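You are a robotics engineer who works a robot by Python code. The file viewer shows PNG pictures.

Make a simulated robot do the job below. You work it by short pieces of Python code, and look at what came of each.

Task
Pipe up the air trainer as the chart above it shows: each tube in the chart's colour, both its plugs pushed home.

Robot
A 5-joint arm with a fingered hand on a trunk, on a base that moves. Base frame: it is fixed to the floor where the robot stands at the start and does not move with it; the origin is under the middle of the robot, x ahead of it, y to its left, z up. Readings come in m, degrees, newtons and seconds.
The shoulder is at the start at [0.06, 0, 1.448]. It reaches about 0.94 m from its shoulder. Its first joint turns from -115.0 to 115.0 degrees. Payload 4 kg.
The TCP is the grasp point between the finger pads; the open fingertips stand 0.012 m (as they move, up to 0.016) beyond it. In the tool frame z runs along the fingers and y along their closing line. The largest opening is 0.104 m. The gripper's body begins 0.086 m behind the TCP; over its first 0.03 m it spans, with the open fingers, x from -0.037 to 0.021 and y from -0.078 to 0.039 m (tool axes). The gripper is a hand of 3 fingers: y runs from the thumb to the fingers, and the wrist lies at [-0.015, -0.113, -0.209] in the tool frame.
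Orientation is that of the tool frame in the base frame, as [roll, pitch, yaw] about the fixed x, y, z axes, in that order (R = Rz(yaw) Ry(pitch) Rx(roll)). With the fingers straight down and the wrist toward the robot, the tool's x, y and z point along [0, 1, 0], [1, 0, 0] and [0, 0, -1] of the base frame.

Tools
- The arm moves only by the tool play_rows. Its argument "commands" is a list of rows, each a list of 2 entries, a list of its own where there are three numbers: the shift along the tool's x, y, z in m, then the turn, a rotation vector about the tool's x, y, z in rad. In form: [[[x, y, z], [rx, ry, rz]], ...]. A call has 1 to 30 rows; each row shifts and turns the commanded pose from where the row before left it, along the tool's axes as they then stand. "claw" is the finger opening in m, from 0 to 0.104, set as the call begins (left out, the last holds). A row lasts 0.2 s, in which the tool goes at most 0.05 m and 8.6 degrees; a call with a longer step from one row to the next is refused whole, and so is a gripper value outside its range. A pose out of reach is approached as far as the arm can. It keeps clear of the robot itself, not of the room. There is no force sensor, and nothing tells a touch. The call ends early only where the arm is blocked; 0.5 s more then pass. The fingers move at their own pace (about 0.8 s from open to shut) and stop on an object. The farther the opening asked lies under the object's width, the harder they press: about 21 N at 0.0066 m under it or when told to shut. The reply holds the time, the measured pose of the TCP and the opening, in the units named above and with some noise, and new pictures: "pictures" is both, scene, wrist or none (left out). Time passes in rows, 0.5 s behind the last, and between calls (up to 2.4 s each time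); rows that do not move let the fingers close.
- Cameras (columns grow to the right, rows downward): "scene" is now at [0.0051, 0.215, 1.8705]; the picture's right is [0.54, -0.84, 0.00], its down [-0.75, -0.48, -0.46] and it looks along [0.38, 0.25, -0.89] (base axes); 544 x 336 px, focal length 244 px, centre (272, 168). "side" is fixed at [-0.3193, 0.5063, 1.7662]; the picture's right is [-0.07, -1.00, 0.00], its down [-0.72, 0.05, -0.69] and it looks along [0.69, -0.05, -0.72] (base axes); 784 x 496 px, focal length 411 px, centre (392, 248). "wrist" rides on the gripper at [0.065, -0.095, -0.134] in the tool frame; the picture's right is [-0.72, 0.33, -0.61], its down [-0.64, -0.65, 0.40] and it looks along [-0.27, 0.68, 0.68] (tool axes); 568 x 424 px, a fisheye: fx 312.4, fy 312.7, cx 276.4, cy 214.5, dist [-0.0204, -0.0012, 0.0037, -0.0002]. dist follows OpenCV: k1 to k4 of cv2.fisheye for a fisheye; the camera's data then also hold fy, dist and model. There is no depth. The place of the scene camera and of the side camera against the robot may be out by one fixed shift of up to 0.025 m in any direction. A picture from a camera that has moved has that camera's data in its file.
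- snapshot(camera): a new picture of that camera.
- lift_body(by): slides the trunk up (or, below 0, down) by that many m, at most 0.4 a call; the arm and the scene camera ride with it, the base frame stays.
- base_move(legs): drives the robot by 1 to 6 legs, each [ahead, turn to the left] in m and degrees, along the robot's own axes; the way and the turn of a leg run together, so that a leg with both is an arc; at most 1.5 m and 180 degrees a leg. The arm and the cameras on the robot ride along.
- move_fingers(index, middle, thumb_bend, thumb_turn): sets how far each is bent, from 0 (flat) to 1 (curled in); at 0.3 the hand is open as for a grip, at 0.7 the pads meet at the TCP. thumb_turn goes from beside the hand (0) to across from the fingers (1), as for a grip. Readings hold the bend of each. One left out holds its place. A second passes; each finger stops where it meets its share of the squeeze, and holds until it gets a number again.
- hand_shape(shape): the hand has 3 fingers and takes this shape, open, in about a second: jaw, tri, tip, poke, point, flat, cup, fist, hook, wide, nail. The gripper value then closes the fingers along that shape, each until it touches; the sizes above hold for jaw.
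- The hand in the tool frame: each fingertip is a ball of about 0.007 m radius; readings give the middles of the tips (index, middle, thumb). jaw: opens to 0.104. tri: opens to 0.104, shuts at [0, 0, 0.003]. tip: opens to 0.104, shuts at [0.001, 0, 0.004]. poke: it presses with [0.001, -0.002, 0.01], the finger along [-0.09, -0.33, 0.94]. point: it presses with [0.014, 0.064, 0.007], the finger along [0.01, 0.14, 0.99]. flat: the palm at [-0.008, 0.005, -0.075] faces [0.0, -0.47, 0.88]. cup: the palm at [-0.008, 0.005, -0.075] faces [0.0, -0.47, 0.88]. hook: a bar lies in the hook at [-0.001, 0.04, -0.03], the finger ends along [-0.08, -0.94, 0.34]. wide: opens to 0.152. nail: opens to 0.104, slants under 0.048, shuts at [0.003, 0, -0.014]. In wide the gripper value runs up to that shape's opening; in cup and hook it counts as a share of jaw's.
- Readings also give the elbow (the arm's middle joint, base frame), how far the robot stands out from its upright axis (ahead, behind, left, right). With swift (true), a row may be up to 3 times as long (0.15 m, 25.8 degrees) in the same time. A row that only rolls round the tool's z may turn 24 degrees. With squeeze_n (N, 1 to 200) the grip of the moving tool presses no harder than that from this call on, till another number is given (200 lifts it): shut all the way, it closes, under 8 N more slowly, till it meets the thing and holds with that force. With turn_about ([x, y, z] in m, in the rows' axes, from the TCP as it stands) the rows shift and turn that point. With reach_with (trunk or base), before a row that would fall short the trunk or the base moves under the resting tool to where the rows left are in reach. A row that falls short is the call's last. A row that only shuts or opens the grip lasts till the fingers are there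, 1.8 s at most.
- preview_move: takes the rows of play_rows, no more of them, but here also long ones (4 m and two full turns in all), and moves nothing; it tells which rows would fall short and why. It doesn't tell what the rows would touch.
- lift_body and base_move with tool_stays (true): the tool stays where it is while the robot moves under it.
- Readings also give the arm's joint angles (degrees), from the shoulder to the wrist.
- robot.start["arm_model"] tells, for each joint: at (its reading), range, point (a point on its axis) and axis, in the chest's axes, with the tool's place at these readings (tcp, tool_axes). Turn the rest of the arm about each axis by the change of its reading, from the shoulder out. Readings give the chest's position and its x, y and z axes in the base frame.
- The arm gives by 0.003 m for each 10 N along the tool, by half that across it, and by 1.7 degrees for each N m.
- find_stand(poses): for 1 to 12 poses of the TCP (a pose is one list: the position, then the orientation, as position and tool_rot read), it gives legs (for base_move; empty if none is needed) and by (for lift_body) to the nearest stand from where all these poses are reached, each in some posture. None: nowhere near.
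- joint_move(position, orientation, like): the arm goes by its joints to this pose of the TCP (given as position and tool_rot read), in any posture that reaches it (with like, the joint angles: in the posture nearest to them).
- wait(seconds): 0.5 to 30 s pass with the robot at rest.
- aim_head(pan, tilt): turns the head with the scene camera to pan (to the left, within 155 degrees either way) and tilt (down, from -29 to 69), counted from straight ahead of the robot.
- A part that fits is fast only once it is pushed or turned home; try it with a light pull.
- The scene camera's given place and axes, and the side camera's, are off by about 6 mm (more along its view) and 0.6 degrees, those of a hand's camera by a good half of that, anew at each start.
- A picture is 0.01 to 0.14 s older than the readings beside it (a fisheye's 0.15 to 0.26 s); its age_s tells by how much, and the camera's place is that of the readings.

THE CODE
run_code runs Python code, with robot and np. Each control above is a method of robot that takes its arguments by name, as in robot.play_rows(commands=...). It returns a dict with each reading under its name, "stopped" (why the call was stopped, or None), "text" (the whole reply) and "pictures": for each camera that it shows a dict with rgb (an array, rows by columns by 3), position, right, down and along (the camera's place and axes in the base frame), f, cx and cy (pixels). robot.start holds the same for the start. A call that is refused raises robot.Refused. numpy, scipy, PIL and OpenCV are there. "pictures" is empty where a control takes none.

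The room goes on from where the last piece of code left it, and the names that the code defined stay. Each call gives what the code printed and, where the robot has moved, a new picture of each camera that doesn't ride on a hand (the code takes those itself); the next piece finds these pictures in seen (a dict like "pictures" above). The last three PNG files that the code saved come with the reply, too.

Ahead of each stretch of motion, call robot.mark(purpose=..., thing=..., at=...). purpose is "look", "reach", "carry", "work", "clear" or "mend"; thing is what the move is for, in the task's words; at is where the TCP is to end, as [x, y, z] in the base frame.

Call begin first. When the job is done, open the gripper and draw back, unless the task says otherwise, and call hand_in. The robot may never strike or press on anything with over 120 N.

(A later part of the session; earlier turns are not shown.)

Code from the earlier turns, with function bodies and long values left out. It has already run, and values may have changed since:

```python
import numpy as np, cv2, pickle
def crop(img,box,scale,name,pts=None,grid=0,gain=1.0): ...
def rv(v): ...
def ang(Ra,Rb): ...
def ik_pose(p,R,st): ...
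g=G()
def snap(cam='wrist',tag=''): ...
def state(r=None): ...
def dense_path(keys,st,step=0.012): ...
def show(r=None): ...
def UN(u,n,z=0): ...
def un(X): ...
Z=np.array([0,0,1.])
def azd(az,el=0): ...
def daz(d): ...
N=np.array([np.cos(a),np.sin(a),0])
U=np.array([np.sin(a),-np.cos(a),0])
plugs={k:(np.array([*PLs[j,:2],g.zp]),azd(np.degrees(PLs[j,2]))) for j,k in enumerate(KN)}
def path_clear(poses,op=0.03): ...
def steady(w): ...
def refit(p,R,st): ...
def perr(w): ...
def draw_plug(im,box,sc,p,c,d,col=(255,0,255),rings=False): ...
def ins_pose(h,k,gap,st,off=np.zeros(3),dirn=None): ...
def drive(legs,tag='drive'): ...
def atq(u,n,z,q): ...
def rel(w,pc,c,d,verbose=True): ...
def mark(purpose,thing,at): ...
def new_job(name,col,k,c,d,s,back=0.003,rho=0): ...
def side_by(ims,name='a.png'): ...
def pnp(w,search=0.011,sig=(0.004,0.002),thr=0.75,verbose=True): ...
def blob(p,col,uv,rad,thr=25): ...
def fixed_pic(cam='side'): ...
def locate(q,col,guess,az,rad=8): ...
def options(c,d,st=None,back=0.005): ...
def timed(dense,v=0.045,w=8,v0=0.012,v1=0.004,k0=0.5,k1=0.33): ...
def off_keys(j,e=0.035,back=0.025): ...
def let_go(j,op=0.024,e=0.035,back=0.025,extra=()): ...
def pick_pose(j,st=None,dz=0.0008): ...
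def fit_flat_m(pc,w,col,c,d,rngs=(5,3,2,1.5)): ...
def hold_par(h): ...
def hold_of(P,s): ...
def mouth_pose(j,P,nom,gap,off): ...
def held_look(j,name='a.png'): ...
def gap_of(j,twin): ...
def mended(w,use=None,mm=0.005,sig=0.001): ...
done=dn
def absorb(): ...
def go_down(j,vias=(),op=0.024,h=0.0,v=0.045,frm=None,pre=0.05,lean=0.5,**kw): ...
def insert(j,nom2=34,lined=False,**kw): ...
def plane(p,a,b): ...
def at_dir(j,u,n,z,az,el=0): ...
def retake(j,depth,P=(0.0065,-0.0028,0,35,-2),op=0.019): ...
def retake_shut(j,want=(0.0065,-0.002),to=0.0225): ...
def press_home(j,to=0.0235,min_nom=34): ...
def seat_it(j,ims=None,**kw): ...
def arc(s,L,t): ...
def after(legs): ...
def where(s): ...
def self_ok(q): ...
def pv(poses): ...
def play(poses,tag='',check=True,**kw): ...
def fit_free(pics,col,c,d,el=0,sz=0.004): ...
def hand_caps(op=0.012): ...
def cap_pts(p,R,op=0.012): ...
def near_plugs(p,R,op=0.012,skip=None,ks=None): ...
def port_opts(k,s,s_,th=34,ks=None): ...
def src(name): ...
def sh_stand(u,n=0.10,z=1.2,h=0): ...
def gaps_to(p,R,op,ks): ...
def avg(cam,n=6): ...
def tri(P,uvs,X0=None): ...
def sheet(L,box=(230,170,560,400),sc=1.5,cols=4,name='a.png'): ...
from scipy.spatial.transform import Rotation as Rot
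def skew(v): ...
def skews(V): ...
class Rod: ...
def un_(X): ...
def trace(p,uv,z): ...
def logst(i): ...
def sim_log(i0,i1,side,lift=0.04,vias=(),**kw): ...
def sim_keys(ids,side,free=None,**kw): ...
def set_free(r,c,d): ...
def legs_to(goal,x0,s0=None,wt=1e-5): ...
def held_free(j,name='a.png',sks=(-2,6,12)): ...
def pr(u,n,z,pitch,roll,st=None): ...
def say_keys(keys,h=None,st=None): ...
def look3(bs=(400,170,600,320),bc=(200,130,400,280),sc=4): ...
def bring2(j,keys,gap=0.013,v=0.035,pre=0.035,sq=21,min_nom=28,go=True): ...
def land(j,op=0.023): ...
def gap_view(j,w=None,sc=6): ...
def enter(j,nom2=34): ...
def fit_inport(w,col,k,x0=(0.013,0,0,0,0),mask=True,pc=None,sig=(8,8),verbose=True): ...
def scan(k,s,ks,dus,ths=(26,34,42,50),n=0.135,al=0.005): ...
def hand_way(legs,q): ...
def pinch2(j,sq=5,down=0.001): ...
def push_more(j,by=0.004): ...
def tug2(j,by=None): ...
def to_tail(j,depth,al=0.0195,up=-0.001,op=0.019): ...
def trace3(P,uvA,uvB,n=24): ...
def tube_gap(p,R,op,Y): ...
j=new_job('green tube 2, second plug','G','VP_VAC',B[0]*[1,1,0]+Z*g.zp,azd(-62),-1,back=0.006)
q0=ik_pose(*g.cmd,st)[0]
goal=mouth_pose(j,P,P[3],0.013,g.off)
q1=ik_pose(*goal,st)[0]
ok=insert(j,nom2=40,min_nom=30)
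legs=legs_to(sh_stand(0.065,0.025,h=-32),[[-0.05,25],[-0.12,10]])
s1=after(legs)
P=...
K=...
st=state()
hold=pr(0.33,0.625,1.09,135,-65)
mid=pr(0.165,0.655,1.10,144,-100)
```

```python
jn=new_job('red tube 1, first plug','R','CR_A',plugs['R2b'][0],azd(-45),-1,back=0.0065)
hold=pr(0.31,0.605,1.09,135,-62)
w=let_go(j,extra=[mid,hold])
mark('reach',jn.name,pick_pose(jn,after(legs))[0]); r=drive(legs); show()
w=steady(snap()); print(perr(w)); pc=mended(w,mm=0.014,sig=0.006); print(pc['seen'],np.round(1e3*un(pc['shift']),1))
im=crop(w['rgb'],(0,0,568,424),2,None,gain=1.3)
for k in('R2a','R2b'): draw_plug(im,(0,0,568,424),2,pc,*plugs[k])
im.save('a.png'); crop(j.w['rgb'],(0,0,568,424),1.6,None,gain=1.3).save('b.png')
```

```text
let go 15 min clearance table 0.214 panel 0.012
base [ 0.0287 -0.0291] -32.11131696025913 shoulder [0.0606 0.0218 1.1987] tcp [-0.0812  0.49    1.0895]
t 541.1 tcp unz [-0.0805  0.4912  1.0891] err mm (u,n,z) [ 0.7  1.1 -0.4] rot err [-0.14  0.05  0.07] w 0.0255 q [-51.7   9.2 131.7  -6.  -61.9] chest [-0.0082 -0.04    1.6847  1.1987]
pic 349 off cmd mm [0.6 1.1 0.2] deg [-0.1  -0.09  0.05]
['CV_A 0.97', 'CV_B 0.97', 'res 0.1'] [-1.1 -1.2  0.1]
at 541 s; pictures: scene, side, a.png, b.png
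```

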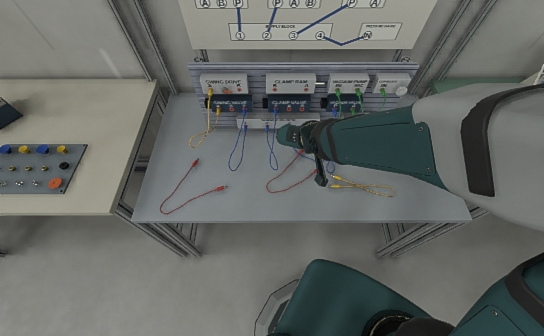

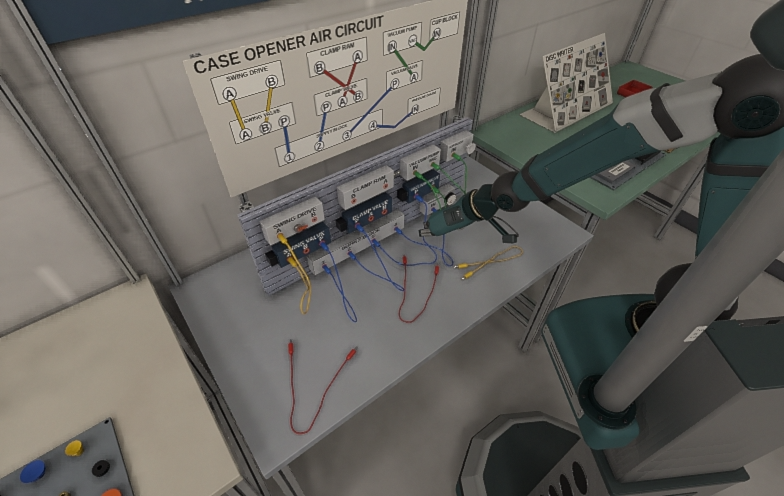

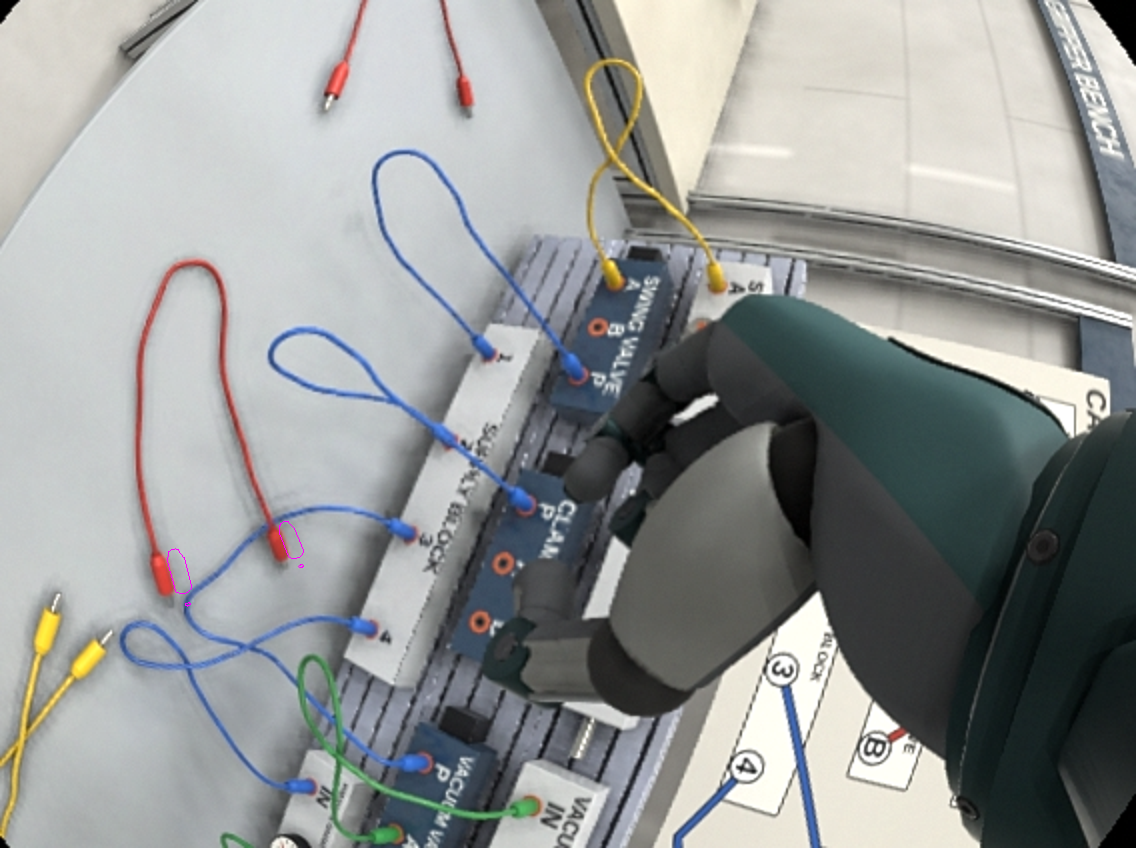

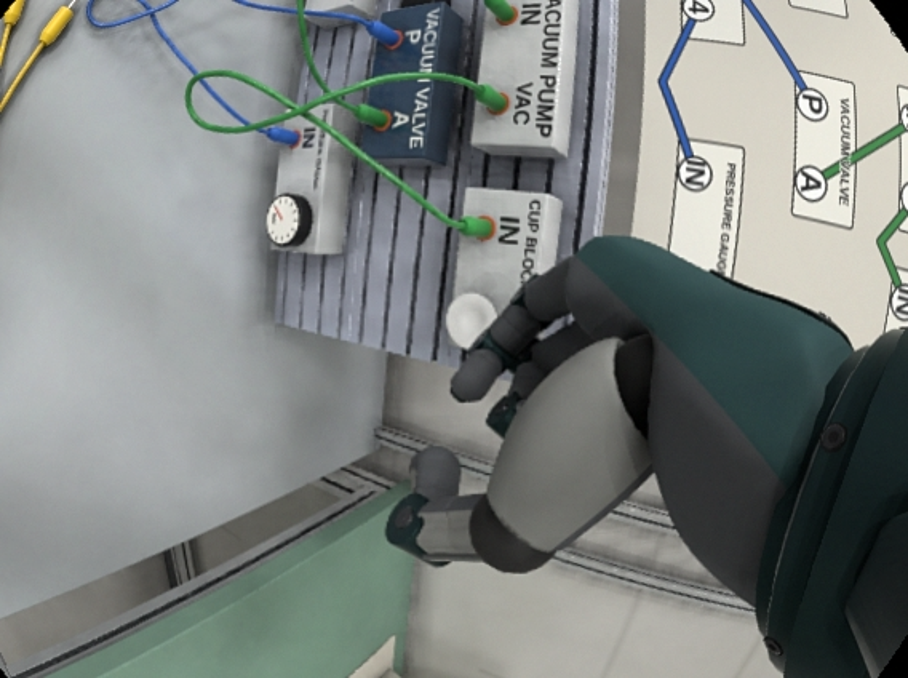

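```python
g.sh=0.7*pc['shift']; print(absorb()); pc=mended(w); qs=avg('side',4); Qs,_=pnp(qs,search=0.02,sig=(0.012,0.01),thr=0.5)
for k,col,a,b,az in (('R2b','R',(436,269.5),(81,287),-47),('Y2a','Y',(462,265),(46,328),65),('Y2b','Y',(467,275),(23.5,315),90)):
    X,e=tri([Qs,pc],[blob(Qs,col,np.array(a,float),4),blob(pc,col,np.array(b,float),8)]); print(k,un(X),e); c,d=fit_free([Qs,pc],col,X*[1,1,0]+Z*g.zp,azd(az),sz=0.001); plugs[k]=(c*[1,1,0]+Z*g.zp,azd(daz(d)))
j=new_job('red tube 1, first plug','R','CR_A',plugs['R2b'][0],azd(daz(plugs['R2b'][1])+4),-1,back=0.0065); options(j.c,j.d)
w=go_down(j,vias=[(-0.01,0.535,0.93,0.7)],op=0.023,h=0.03,pre=0.03,lean=0.4); j.fit=fit_flat_m(j.pc,w,'R',*plugs['R2b']); print(un(j.fit[0]),daz(j.fit[1]),j.fit[3])
```

```text
world shifted by mm [0.8 0.9 0. ] total [ 2.2 -1.   0. ]
[-0.0008 -0.0009  0.    ]
side 350 6 ports; shift unz mm [ 2.2 -1.7  0.6] turn deg [-0.    0.01  0.01] res 0.03
R2b [0.0187 0.578  0.7885] 0.533199064055907
free fit [0.0204 0.5793 0.7894] az -47.3 el -4.3 [24, 55] rms 0.30 sd [0.9 0.2 1.2 1.1 2.3]
Y2a [0.0923 0.5372 0.7974] 0.5371478370447562
free fit [0.094  0.5448 0.7868] az 59.5 el -6.5 [27, 55] rms 0.35 sd [0.7 0.4 0.9 3.3 4.5]
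Y2b [0.0821 0.5026 0.7939] 0.3984298385050806
free fit [0.0835 0.5058 0.7874] az 95.4 el 13.4 [24, 56] rms 0.35 sd [0.7 0.2 1.1 1.3 2.1]
  s -1 tilt 40.8 [-38.  67. 108. -48. -55.] [0.005 3.    0.154 6.   ]
tilt 40.6 q [-38.  67. 108. -48. -55.] clear [0.004 3.    0.155 6.   ]
10 min clearance table 0.034 panel 0.161
pic 354 off cmd mm [-0.7  1.3  1.6] deg [ 0.03 -0.06  0.03]
ports ['SD_B 0.98', 'CR_B 0.99', 'SV_B 0.78', 'res 0.3'] true-read mm [ 1.  -0.3  0.4]
plug [0.0206 0.5813 0.7868] az -48.4 n 116 rms 0.25 moved [0.2 2.  0. ]
in tool: along 15.7 up -32.8 y 0.6 tilt 40.3 skew -5.4
[0.0206 0.5813 0.7868] -48.416989092622906 0.24866240179518537
at 544 s; pictures: scene, side, a.png
```

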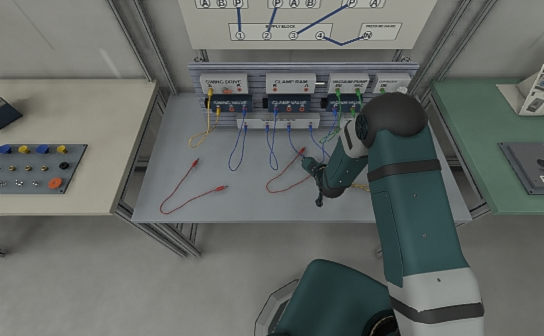

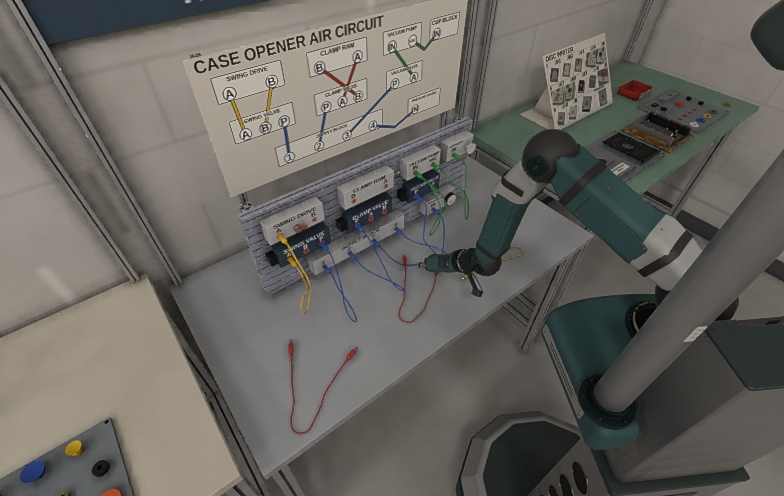

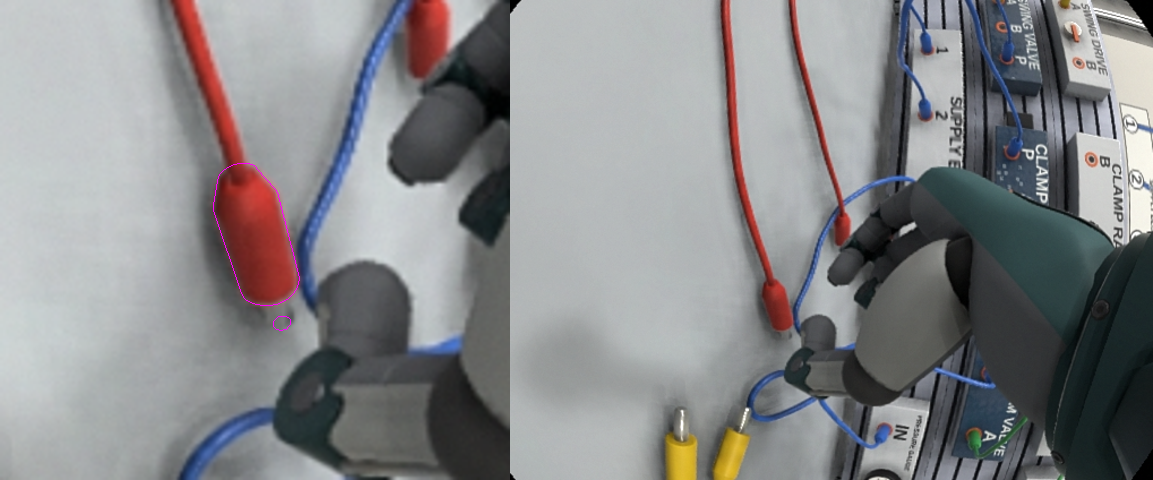

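```python
j.c=j.fit[0]-0.0007*U; j.d=azd(-45); w=land(j)
st=state(); K=[refit(g.cmd[0]+Z*0.035-0.008*j.d,g.cmd[1],st)]+[pr(*a) for a in ((0.0,0.555,0.91,135,-64),(-0.025,0.53,1.13,122,-98),(-0.05,0.52,1.275,112,-116),(-0.20,0.505,1.275,108,-120),(-0.32,0.50,1.255,108,-120),(-0.29,0.505,1.22,110,-118),(-0.16,0.54,1.12,124,-112),(-0.06,0.64,1.05,144,-106))]
j.h=hold_of([0.006,-0.0045,0,29,0],-1); poses=bring2(j,K,go=False,min_nom=26,pre=0.03,v=0.04)
```

```text
tilt 38.0 [-38.  66. 107. -45. -52.]
pic 355 off cmd mm [-1.4  0.8  0.4] deg [ 0.02  0.08 -0.02]
ports ['SD_B 0.98', 'CR_B 0.99', 'CV_A 0.98', 'res 0.1'] true-read mm [ 1.1 -0.4  0.6]
plug [0.0205 0.5796 0.7868] az -46.8 n 87 rms 0.28 moved [ 0.6 -1.8  0. ]
in tool: along 5.7 up -1.9 y -2.1 tilt 38.0 skew -1.8
36 min clearance table 0.017 panel 0.032
   [0.023 0.584 0.777] q [-38.  66. 107. -45. -52.] az -45 el 9
   [0.017 0.579 0.812] q [-38.  60. 112. -44. -52.] az -45 el 9
   [0.    0.555 0.91 ] q [-41.  42. 122. -29. -64.] az -32 el 11
   [-0.025  0.53   1.13 ] q [-46.   8. 137. -22. -98.] az 2 el 34
   [-0.05   0.52   1.275] q [ -49.   -9.  135.  -14. -116.] az 27 el 45
   [-0.2    0.505  1.275] q [ -64.   -2.  131.  -21. -120.] az 48 el 48
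   [-0.32   0.5    1.255] q [ -74.    9.  121.  -23. -120.] az 58 el 48
   [-0.29   0.505  1.22 ] q [ -72.   11.  125.  -26. -118.] az 52 el 46
   [-0.16  0.54  1.12] q [ -59.   16.  128.  -20. -112.] az 31 el 33
   [-0.06  0.64  1.05] q [ -47.   33.  102.   10. -106.] az 12 el 13
   [-0.035  0.696  1.022] q [-43.  48.  74.  35. -96.] az -0 el -0
   [-0.035  0.726  1.022] q [-43.  53.  64.  40. -97.] az 0 el -0
[]
at 545 s; pictures: scene, side, a.png
```

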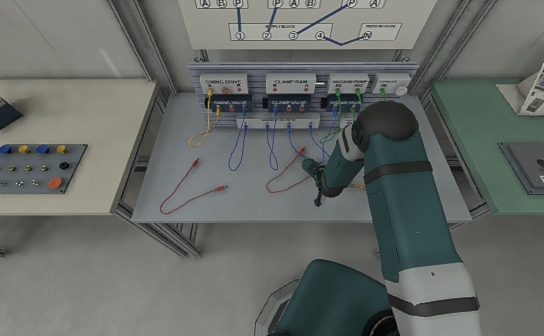

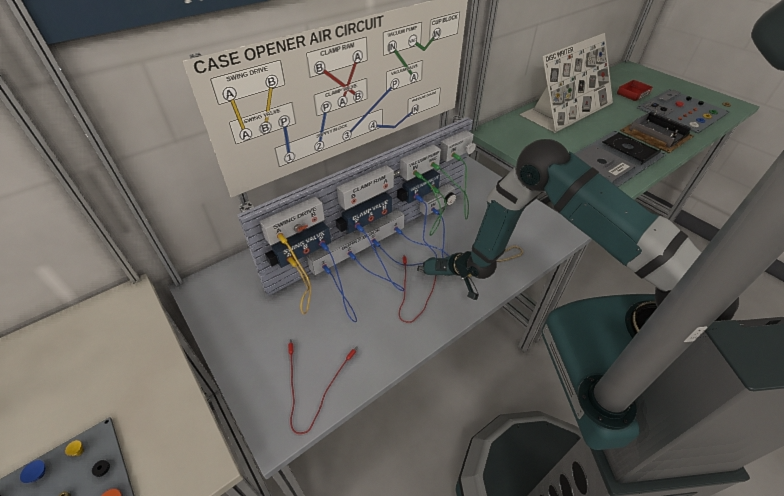

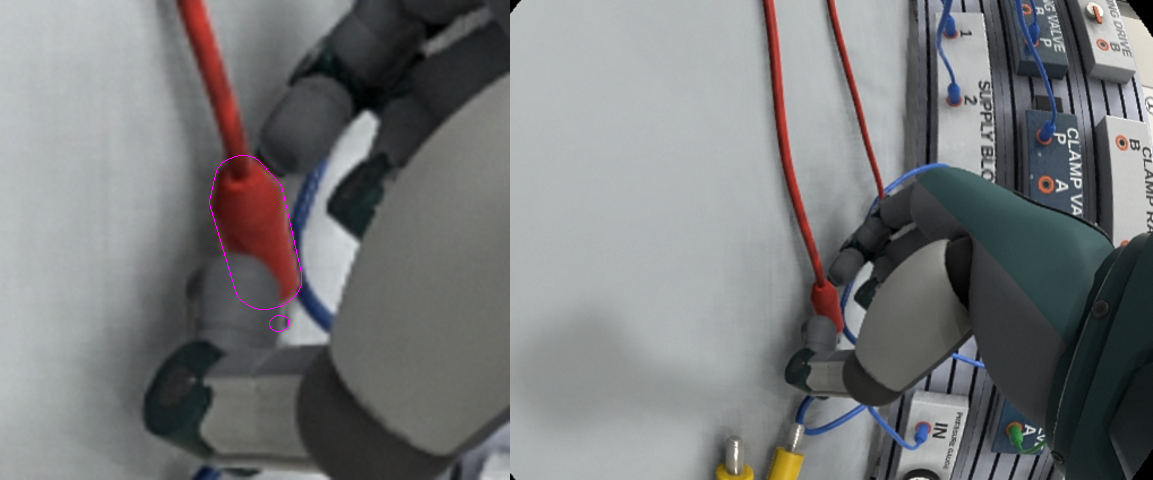

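```python
code='''
def timed2(dense,cap,v=0.04,w=8,v0=0.008,v1=0.004,k0=0.5,k1=0.33):
    """as timed, with a speed cap that hangs on the place"""
    ds=np.array([max(np.linalg.norm(b[0]-a[0]),1e-9) for a,b in zip(dense,dense[1:])]); da=np.array([ang(a[1],b[1]) for a,b in zip(dense,dense[1:])])
    de=np.maximum(ds,da/w*v); s=de.cumsum()-de/2; vv=np.minimum(v,np.minimum(v0+k0*s,v1+k1*(de.sum()-s))); vc=np.array([cap(un(a[0])) for a in dense[:-1]])
    vv=np.minimum(vv,(vc[None]+0.3*np.abs(s[:,None]-s[None])).min(1)); c=np.r_[0,(de/vv).cumsum()]; n=int(np.ceil(c[-1])); out=[]
    for t in np.arange(1,n+1)/n*c[-1]:
        i=max(1,min(np.searchsorted(c,t-1e-12),len(c)-1)); f=(t-c[i-1])/(c[i]-c[i-1]); a,b=dense[i-1],dense[i]
        out.append((a[0]+f*(b[0]-a[0]),a[1]@rv(f*Rot.from_matrix(a[1].T@b[1]).as_rotvec())))
    return out
def lay_and_bring(j,K1,K2,cap,gap=0.013,pre=0.03,min_nom=26,go=True):
    """K1: up and over until the free plug stands on its spot; K2: down to the port"""
    st=state(); P=hold_par(j.h); nom=max(P[3],min_nom); goal=mouth_pose(j,P,nom,gap,g.off)
    A=timed2(dense_path([g.cmd]+K1,st,0.005),cap,v1=0.01); B=timed(dense_path([K1[-1]]+K2+[mouth_pose(j,P,nom,gap+pre,g.off),goal],st,0.005),v=0.036,v0=0.012,v1=0.004)
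    print(len(A),len(B),path_clear(A+B,0.012))
    if not go: say_keys(K1+K2+[goal],j.h); print(pv(A),pv(A[::3]+[A[-1]]+B[::2])); return A+B
    mark('carry',j.name+' to '+j.k,goal[0]); play(A,'lay out',claw=0.0,squeeze_n=21,pictures='none'); play(B+[B[-1]]*2,'before '+j.k,pictures='none',check=False); show(); return held_look(j)
'''
open('lib61.py','w').write(code); exec(code)
K1=[refit(g.cmd[0]+Z*0.035-0.008*j.d,g.cmd[1],st)]+[pr(*a) for a in ((0.0,0.555,0.91,135,-64),(-0.02,0.52,1.13,122,-98),(-0.035,0.495,1.24,114,-114),(-0.17,0.495,1.262,108,-120),(-0.31,0.50,1.245,108,-120))]
K2=[pr(*a) for a in ((-0.235,0.51,1.18,114,-116),(-0.13,0.55,1.10,128,-111),(-0.055,0.645,1.045,146,-105))]
cap=lambda X:0.02 if X[2]>1.19 and X[0]>-0.1 else 0.03 if X[2]>1.19 else 0.04
poses=lay_and_bring(j,K1,K2,cap,go=False)
```

```text
27 18 min clearance table 0.014 panel 0.032
   [0.017 0.579 0.812] q [-38.  60. 112. -44. -52.] az -45 el 9
   [0.    0.555 0.91 ] q [-41.  42. 122. -29. -64.] az -32 el 11
   [-0.02  0.52  1.13] q [-45.   6. 139. -23. -98.] az 2 el 34
   [-0.035  0.495  1.24 ] q [ -48.  -11.  142.  -17. -114.] az 23 el 43
   [-0.17   0.495  1.262] q [ -62.   -4.  136.  -24. -120.] az 46 el 48
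   [-0.31   0.5    1.245] q [ -73.   10.  123.  -25. -120.] az 57 el 48
   [-0.235  0.51   1.18 ] q [ -67.   11.  130.  -27. -116.] az 44 el 43
   [-0.13  0.55  1.1 ] q [ -56.   17.  127.  -16. -111.] az 26 el 29
   [-0.055  0.645  1.045] q [ -46.   34.   99.   13. -105.] az 11 el 11
   [-0.035  0.726  1.022] q [-43.  53.  64.  40. -97.] az 0 el -0
[] []
at 545 s; pictures: scene, side
```

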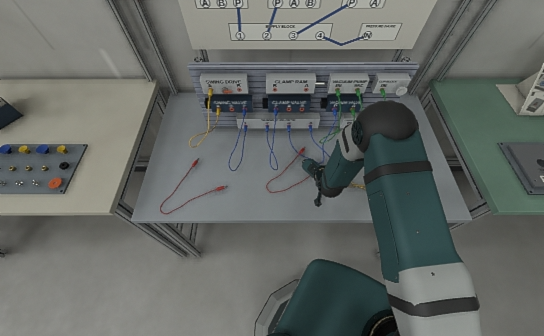

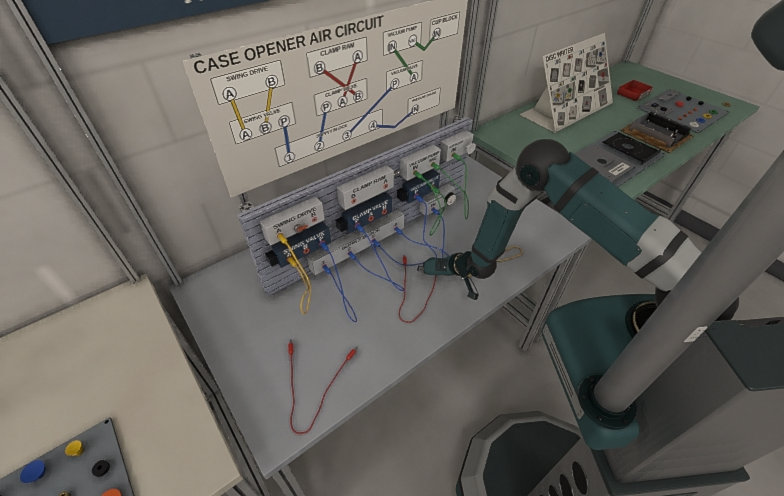

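```python
pinch2(j); j.h=hold_of([hold_par(j.h)[0],-0.0045,0,29,0],-1); st=state()
K1=[refit(g.cmd[0]+Z*0.035-0.008*j.d,g.cmd[1],st)]+[pr(*a) for a in ((0.0,0.555,0.91,135,-64),(-0.02,0.52,1.13,122,-98),(-0.035,0.497,1.24,114,-114),(-0.16,0.50,1.262,108,-120),(-0.265,0.51,1.245,108,-120))]
K2=[pr(*a) for a in ((-0.19,0.515,1.18,114,-116),(-0.065,0.545,1.095,128,-110),(-0.035,0.645,1.04,146,-103))]
w=lay_and_bring(j,K1,K2,cap)
```

```text
closed to 0.0157 over cmd -0.5 mm
25 18 min clearance table 0.013 panel 0.030
t 556.0 tcp unz [-0.0336  0.7279  1.021 ] err mm (u,n,z) [ 1.3  0.2 -0.8] rot err [ 0.05 -0.08  0.05] w 0.0058 q [-42.7  53.8  63.1  39.7 -97. ] chest [-0.0088 -0.0394  1.679   1.1984]
held: along 6.2 up -5.3 y 0.0 tilt 20.8 skew -0.4 n 73 rms 0.18 w 0.0058
   pic 356 tip-port mm [-0.2 -9.9  3.1] cmd [ -2.4 -11.1   2.4] az 4.6 el 7.0 ['SD_B 0.98', 'SV_B 0.96', 'CV_A 0.98', 'CV_B 0.63', 'res 0.1'] true-read [1.7 0.1 0.6]
at 556 s; pictures: scene, side, a.png
```

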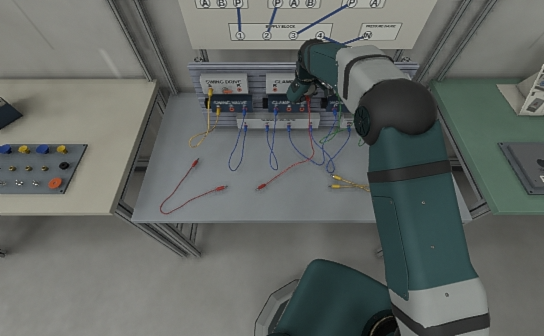

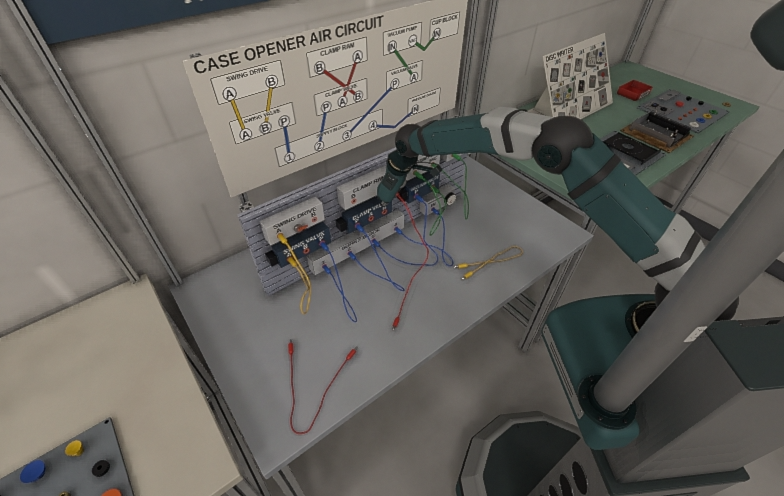

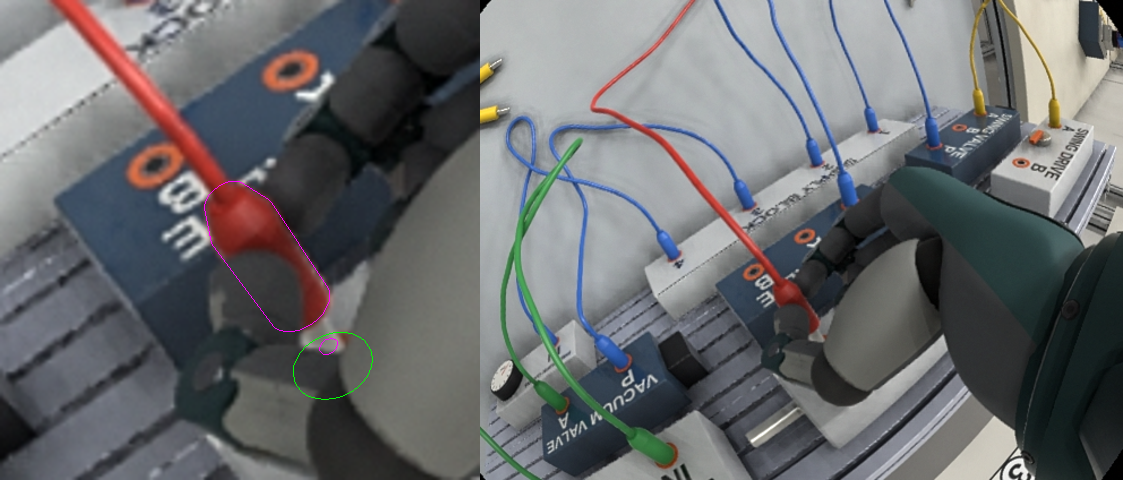

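```python
ok=insert(j,nom2=35,min_nom=24); print(ok,g.last['fingertips'])
```

```text
world shifted by mm [-1.1  0.1  0. ] total [ 1.2 -0.9  0. ]
min clearance table 0.229 panel 0.021
held: along 6.0 up -5.3 y -0.0 tilt 20.0 skew -0.4 n 75 rms 0.19 w 0.0061
   pic 357 tip-port mm [-1.3 -2.9  0.7] cmd [-1.1 -4.1 -0.2] az 2.5 el 3.6 ['SD_B 0.98', 'SV_B 0.96', 'CV_A 0.98', 'res 0.1'] true-read [0.7 0.3 0.9]
off [ 0.   0.  -0.8]
min clearance table 0.228 panel 0.016
pic 358 CR_A depth 4.7 mm az 1.4 el 0.2 off [-0.4  0.2] n 61 rms 0.30 sd [0.6 0.6 1.4]
    ['SD_B 0.98', 'SV_B 0.96', 'CV_A 0.98', 'CV_B 0.98', 'res 0.1'] in tool: along 6.4 up -4.9 y -0.1 tilt 33.6 skew 0.6
off [ 0.   0.  -1.1]
   behind cmd 2.4 mm, w 0.0000
plug not found
    ['SD_B 0.98', 'SV_B 0.96', 'CV_A 0.98', 'CV_B 0.99', 'res 0.1'] in tool: along -1.8 up -5.4 y -1.7 tilt 34.2 skew 0.2
False [[0.004, 0.004, -0.0141], [-0.009, -0.0025, -0.0554], [0.0018, -0.0059, -0.015]]
at 563 s; pictures: scene, side, a.png
```

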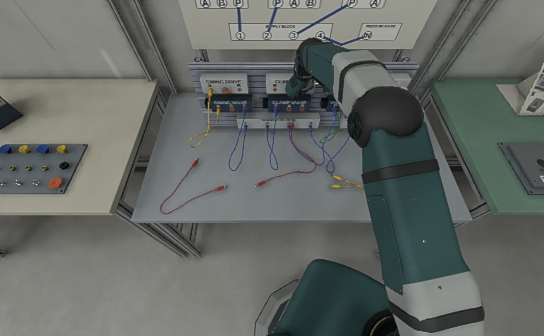

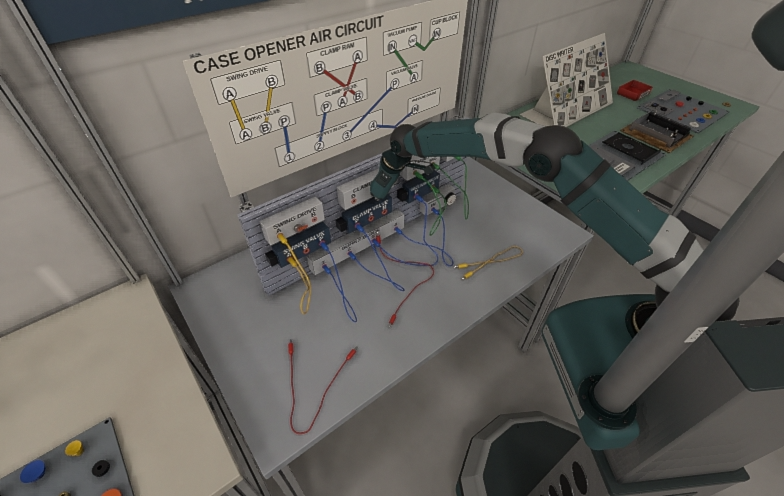

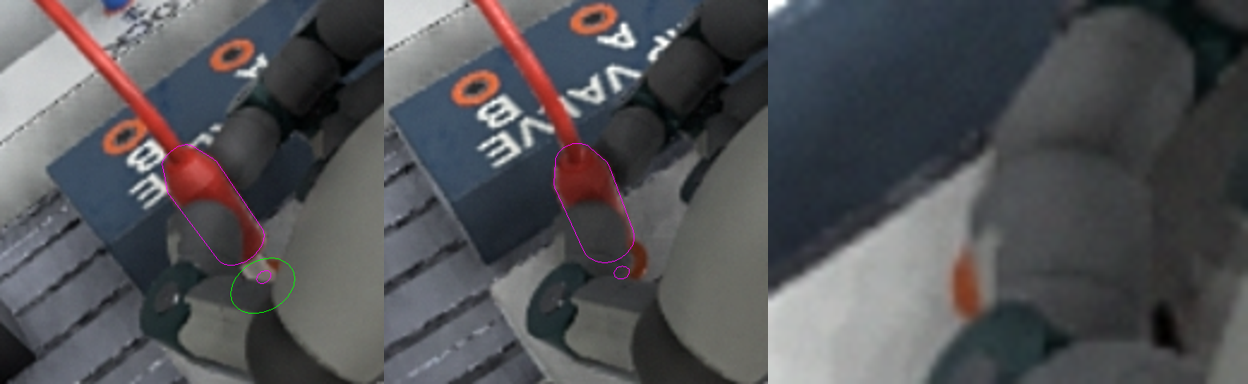

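```python
qs=avg('side',4); qc=avg('scene',4); Qs,_=pnp(qs,search=0.02,sig=(0.012,0.01),thr=0.5); Qc,_=pnp(qc,search=0.02,sig=(0.012,0.01),thr=0.45)
side_by([crop(qs['rgb'],(345,215,465,335),6,None,gain=1.4,grid=10),crop(qc['rgb'],(245,110,335,200),8,None,gain=1.4,grid=10)])
w=steady(snap()); crop(w['rgb'],(0,0,568,424),2,None,gain=1.4,grid=40).save('b.png'); show()
```

```text
side 360 5 ports; shift unz mm [ 1.6 -2.4  0.8] turn deg [0.02 0.03 0.03] res 0.04
scene 364 7 ports; shift unz mm [ 5.   1.7 -3.5] turn deg [0.06 0.24 0.14] res 1.29
t 563.2 tcp unz [-0.0382  0.7611  1.0218] err mm (u,n,z) [-1.8 -2.4 -0.8] rot err [-0.29 -0.15  0.39] w 0.0 q [ -42.6   58.    56.4   38.3 -100.4] chest [-0.0093 -0.0394  1.6904  1.1984]
at 563 s; pictures: a.png, b.png
```

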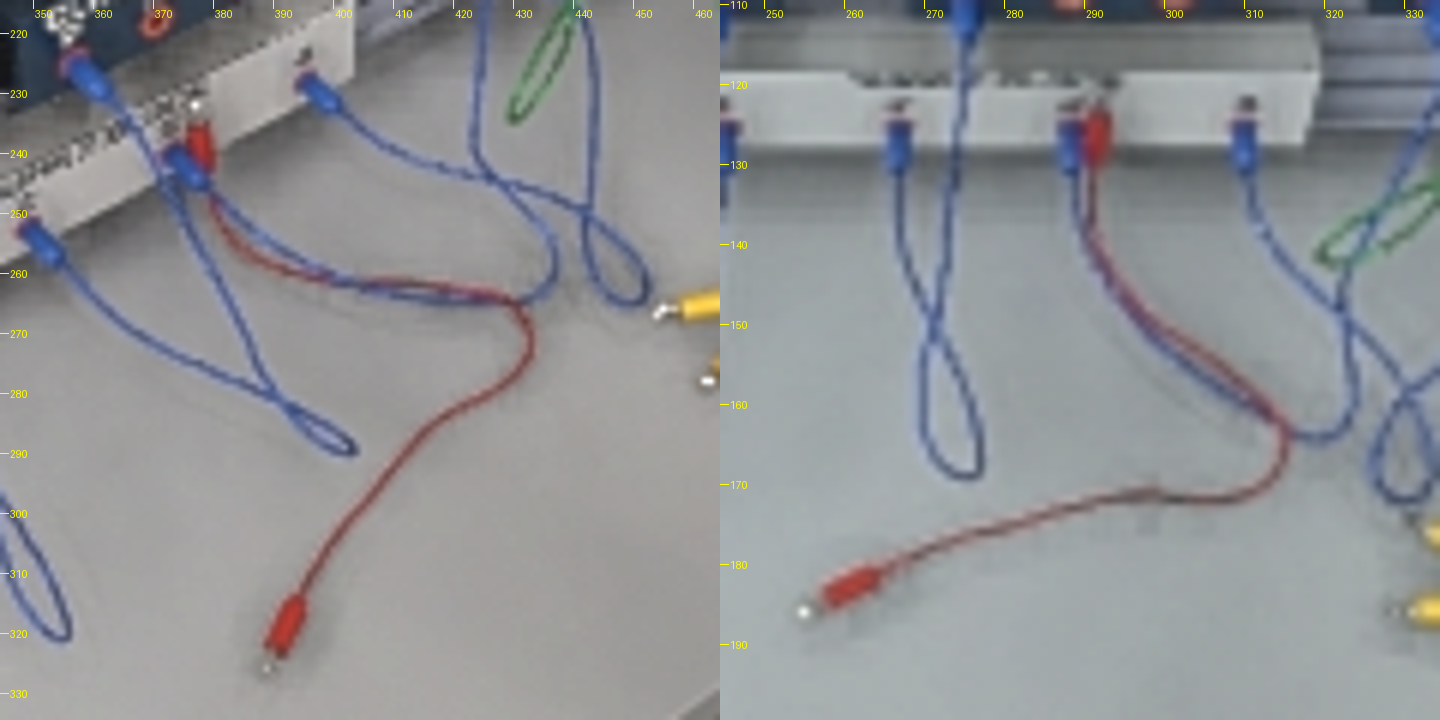

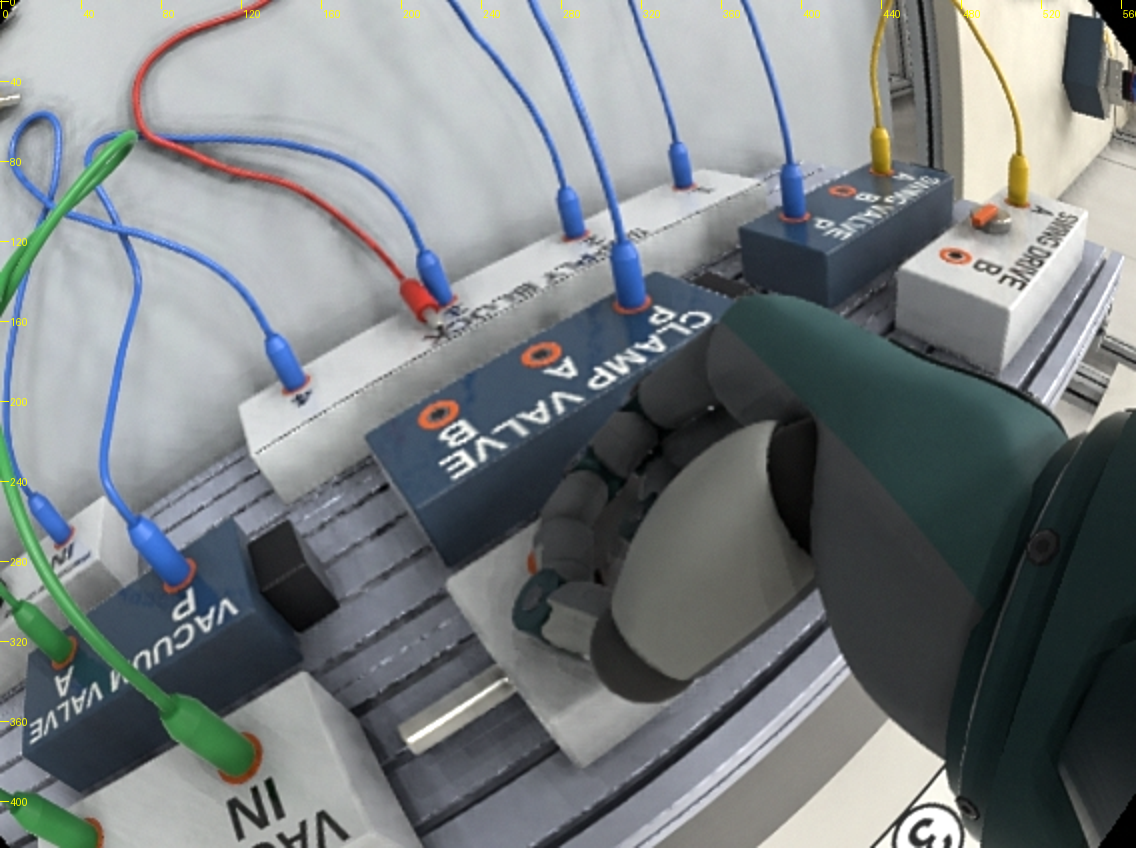

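```python
A=locate(Qs,'R',(391.5,319),108,rad=5); plugs['R2a']=A
legs=legs_to(sh_stand(0.19,0.07,h=-33),[[0.07,-35],[0.07,35]]); s1=after(legs); options(*A,s1); options(A[0],azd(daz(A[1])-12),s1); port_opts('CV_A',1,s1,34); port_opts('CR_A',1,s1,34)
st=state(); hold=pr(-0.13,0.475,1.03,135,0); K=[refit(g.cmd[0]-0.04*N+Z*0.005,g.cmd[1],st),pr(-0.07,0.60,1.06,145,-70),hold]; say_keys(K); hand_way(legs,ik_pose(*hold,st)[0])
```

```text
R [-0.2011  0.5176  0.7868] az 121.3 rms 0.34 n 29
[[0.037, -72.9], [0.111, 71.2]] base [0.157 0.02 ] heading -34 shoulder [0.19  0.069]
   [(0.03, -0.02, -50.0), (0.04, -0.02, -69.0), (0.05, -0.02, -87.0), (0.06, -0.02, -105.0), (0.09, -0.02, -87.0), (0.11, -0.01, -69.0), (0.14, -0.0, -52.0), (0.16, 0.02, -34.0)]
  s 1 tilt 5.6 [-72.  66.  95. -18.   9.] [0.007 3.    0.181 8.   ]
  s 1 tilt 14.9 [-72.  66.  97. -23.  24.] [0.007 3.    0.182 8.   ]
   CV_A s 1 rho 54 [-56.  62.  70.  19. 137.] [ 0.121  6.     0.008 19.   ] [] | open []
   CR_A s 1 rho 51 [-52.  49.  77.  26. 132.] [0.218 6.    0.01  3.   ] [] | open []
   [-0.036  0.724  1.028] q [ -43.   50.   71.   32. -100.]
   [-0.07  0.6   1.06] q [-47.  28. 105.  12. -70.]
   [-0.13   0.475  1.03 ] q [-53.  18. 132. -15.  -0.]
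(0.04 0.51 | 0.03 -0.02 -50) (0.21 0.48 | 0.04 -0.02 -69) (0.37 0.40 | 0.05 -0.02 -87) (0.50 0.28 | 0.06 -0.02 -105) (0.41 0.40 | 0.09 -0.02 -87) (0.29 0.48 | 0.11 -0.01 -69) (0.16 0.53 | 0.14 -0.00 -52) (0.01 0.53 | 0.16 0.02 -34)
at 563 s; pictures: none, as the robot has not moved
```

```python
legs=legs_to(sh_stand(0.30,0.14,h=-24),[[0.1,-50],[0.2,57]]); s1=after(legs)
for az in (121,110,104): options(A[0],azd(az),s1)
port_opts('CV_A',1,s1,34); port_opts('CR_A',1,s1,34); port_opts('CR_A',1,s1,26)
jn=new_job('red tube 1, first plug','R','CV_A',A[0],azd(104),1,back=0.005); p,R,q=pick_pose(jn,s1)
hold=pr(-0.20,0.46,1.04,133,25); K=[refit(g.cmd[0]-0.04*N+Z*0.005,g.cmd[1],st),pr(-0.08,0.60,1.06,145,-60),hold]; say_keys(K); hand_way(legs,ik_pose(*hold,st)[0])
say_keys([pr(*a,st=s1) for a in ((-0.16,0.51,0.93,133,58),(-0.06,0.51,1.13,122,95),(-0.04,0.51,1.24,114,114),(-0.16,0.51,1.262,108,120),(-0.28,0.52,1.245,108,120),(-0.19,0.52,1.16,116,122),(-0.08,0.56,1.04,132,132),(-0.085,0.645,0.96,148,143))],hold_of([0.005,-0.004,0,30,-2],1),s1)
```

```text
[[0.231, -67.6], [0.06, 75.3]] base [0.276 0.085] heading -24 shoulder [0.3  0.14]
   [(0.06, 0.01, -49.0), (0.11, 0.05, -66.0), (0.17, 0.06, -83.0), (0.23, 0.06, -100.0), (0.24, 0.06, -81.0), (0.26, 0.06, -62.0), (0.27, 0.07, -43.0), (0.28, 0.09, -24.0)]
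  s 1 tilt 15.2 [-75.  69.  90. -18.  24.] [0.007 3.    0.177 8.   ]
  s 1 tilt 25.7 [-74.  69.  93. -26.  39.] [0.006 3.    0.179 8.   ]
  s 1 tilt 33.0 [-74.  71.  94. -33.  47.] [0.006 3.    0.182 4.   ]
   CV_A s 1 rho 61 [-57.  59.  77.  12. 149.] [ 0.117  6.     0.008 19.   ] [] | open []
   CR_A s 1 rho 58 [-53.  45.  86.  19. 144.] [0.213 6.    0.01  3.   ] [] | open []
   CR_A s 1 rho 52 [-53.  47.  79.  31. 137.] [0.22  6.    0.009 3.   ] [] | open []
   [-0.036  0.724  1.028] q [ -43.   50.   71.   32. -100.]
   [-0.08  0.6   1.06] q [-48.  29. 103.  13. -60.]
   [-0.2   0.46  1.04] q [-59.  19. 131. -17.  25.]
(-0.01 0.55 | 0.06 0.01 -49) (0.20 0.58 | 0.11 0.05 -66) (0.40 0.55 | 0.17 0.06 -83) (0.59 0.46 | 0.23 0.06 -100) (0.46 0.55 | 0.24 0.06 -81) (0.30 0.60 | 0.26 0.06 -62) (0.14 0.60 | 0.27 0.07 -43) (-0.02 0.54 | 0.28 0.09 -24)
   [-0.16  0.51  0.93] q [-72.  44. 115. -27.  58.] az 96 el 9
   [-0.06  0.51  1.13] q [-65.  10. 140. -28.  95.] az 58 el 34
   [-0.04  0.51  1.24] q [-64.  -6. 142. -22. 114.] az 36 el 44
   [-0.16   0.51   1.262] q [-73.   7. 128. -27. 120.] az 36 el 49
   [-0.28   0.52   1.245] q [-79.  23. 108. -23. 120.] az 42 el 49
   [-0.19  0.52  1.16] q [-75.  21. 123. -28. 122.] az 37 el 41
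   [-0.08  0.56  1.04] q [-65.  28. 128. -24. 132.] az 19 el 23
   [-0.085  0.645  0.96 ] q [-61.  43. 105.   0. 143.] az 7 el 5
at 563 s; pictures: none, as the robot has not moved
```

```python
legs=legs_to(sh_stand(0.30,0.165,h=-25),[[0.18,-50],[0.1,57]])
hold=pr(-0.20,0.46,1.08,131,30); K=[g.cmd,refit(g.cmd[0]-0.04*N+Z*0.005,g.cmd[1],st),pr(-0.08,0.60,1.075,145,-60),hold]; hand_way(legs,ik_pose(*hold,st)[0])
poses=timed(dense_path(K,st,0.005),v=0.045,v0=0.012,v1=0.02); mark('mend','take the other plug of red tube 1',pick_pose(jn,after(legs))[0])
play(poses,'back off',claw=0.025,squeeze_n=5,pictures='none'); r=drive(legs); show()
w=steady(snap()); print(perr(w)); pc=mended(w,mm=0.014,sig=0.006); print(pc['seen'],np.round(1e3*un(pc['shift']),1))
im=crop(w['rgb'],(0,0,568,424),2,None,gain=1.3); draw_plug(im,(0,0,568,424),2,pc,*A); im.save('a.png')
```

```text
[[0.212, -58.5], [0.086, 65.2]] base [0.275 0.111] heading -25 shoulder [0.3   0.165]
   [(0.06, 0.01, -47.0), (0.1, 0.04, -61.0), (0.15, 0.06, -76.0), (0.21, 0.07, -91.0), (0.23, 0.07, -74.0), (0.25, 0.08, -58.0), (0.26, 0.09, -42.0), (0.27, 0.11, -25.0)]
(-0.04 0.54 | 0.06 0.01 -47) (0.14 0.58 | 0.10 0.04 -61) (0.33 0.57 | 0.15 0.06 -76) (0.50 0.52 | 0.21 0.07 -91) (0.39 0.59 | 0.23 0.07 -74) (0.26 0.62 | 0.25 0.08 -58) (0.12 0.61 | 0.26 0.09 -42) (-0.01 0.57 | 0.27 0.11 -25)
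base [0.2773 0.1103] -25.16353047573557 shoulder [0.3028 0.1646 1.1993] tcp [-0.0094  0.5676  1.0795]
t 573.9 tcp unz [-0.0096  0.5668  1.0789] err mm (u,n,z) [-0.3 -0.8 -0.6] rot err [-0.13  0.05  0.03] w 0.0248 q [-59.6  13.  132.4 -14.5  30.2] chest [ 0.2459 -0.1691  8.6325  1.1993]
pic 370 off cmd mm [-0.8 -0.8  0.2] deg [-0.04  0.    0.  ]
['SD_B 0.97', 'CR_B 0.98', 'CR_A 0.99', 'CV_A 0.97', 'CV_B 0.75', 'res 0.2'] [-0.8 -0.7  0.6]
at 574 s; pictures: scene, side, a.png
```

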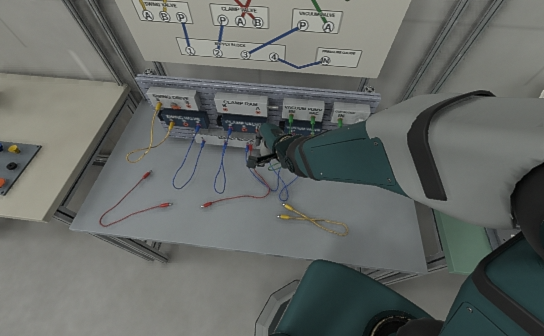

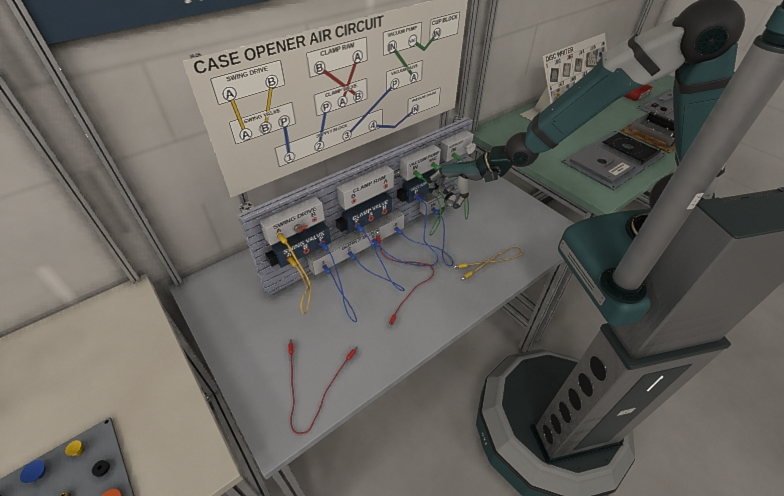

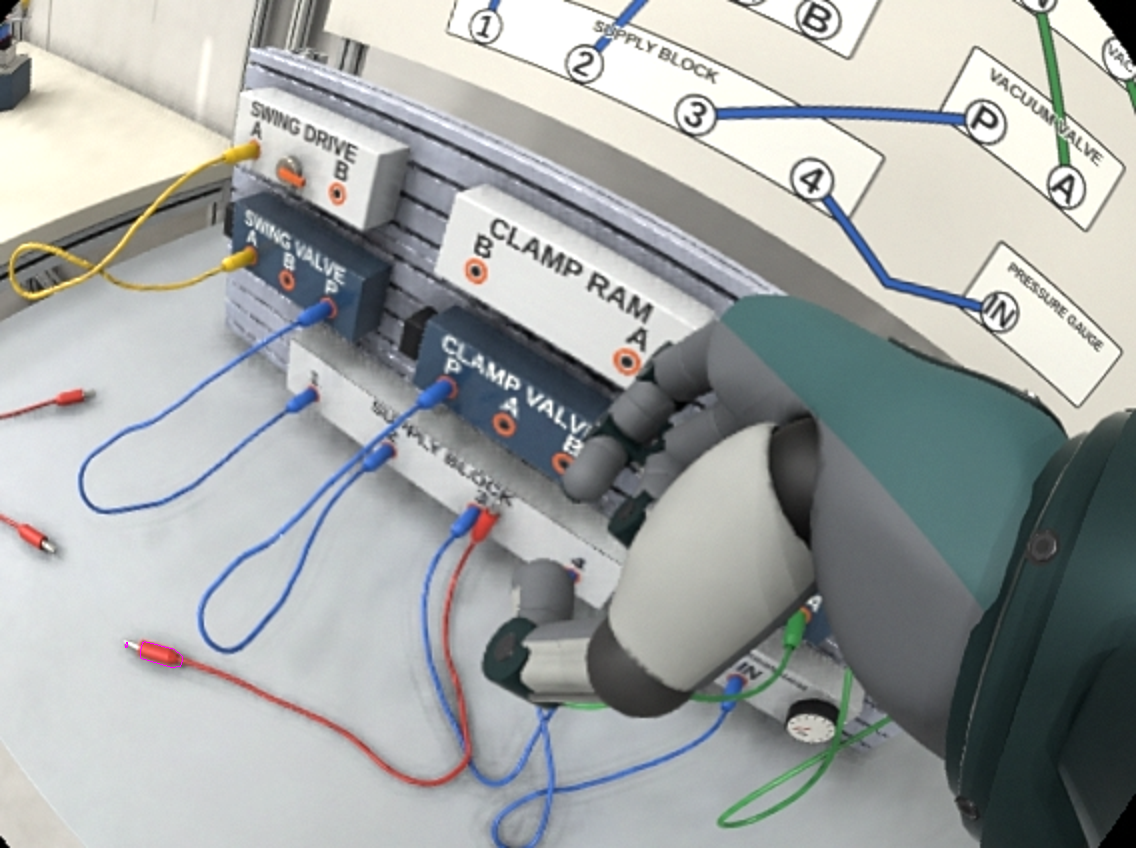

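```python
g.sh=0.7*pc['shift']; print(absorb()); pc=mended(w); Qs=fixed_pic()
c,d=fit_free([Qs,pc],'R',*A,sz=0.001); X,e=tri([Qs,pc],[np.array((402.5,289.)),np.array((110,323.))]); print('blue apex',un(X),e)
j=new_job('red tube 1, first plug','R','CV_A',c*[1,1,0]+Z*g.zp,azd(104),1,back=0.005); p,R,q=pick_pose(j); print(j.th,tube_gap(p,R,0.024,np.array([X,X+UN(0,0.03,0.03)])))
w=go_down(j,vias=[(-0.15,0.50,0.95,0.8)],op=0.024,lean=0.2)
j.fit=fit_flat_m(j.pc,w,'R',c,d); j.rel=rel(w,j.pc,*j.fit[:2]); box=(200,185,360,345); im=crop(w['rgb'],box,4,None,gain=1.4); draw_plug(im,box,4,j.pc,*j.fit[:2]); im.save('b.png')
```

```text
world shifted by mm [0.6 0.5 0. ] total [ 1.7 -0.4  0. ]
[-0.0006 -0.0005  0.    ]
side 371 6 ports; shift unz mm [ 1.9 -1.2  0.5] turn deg [0.01 0.02 0.01] res 0.03
free fit [-0.2023  0.517   0.7896] az 123.7 el 9.3 [27, 53] rms 0.25 sd [0.3 0.3 0.8 1.6 4. ]
blue apex [-0.1452  0.5422  0.8526] 0.46572160634337934
35.7870683863363 back1 -12 at [-0.15  0.54  0.85]
tilt 35.8 q [-77.  71.  97. -38.  50.] clear [0.003 7.    0.182 4.   ]
16 min clearance table 0.003 panel 0.145
pic 372 off cmd mm [-0.  -0.1  1.3] deg [ 0.16 -0.01  0.15]
ports ['CV_A 0.98', 'res 0.0'] true-read mm [-0.5  0.1  0.1]
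plug [-0.2037  0.5187  0.7868] az 114.2 n 141 rms 0.38 moved [-1.4  1.7  0. ]
in tool: along 4.9 up -2.1 y 2.0 tilt 35.7 skew -10.0
in tool: along 4.9 up -2.1 y 2.0 tilt 35.7 skew -10.1
at 578 s; pictures: scene, side, a.png, b.png
```

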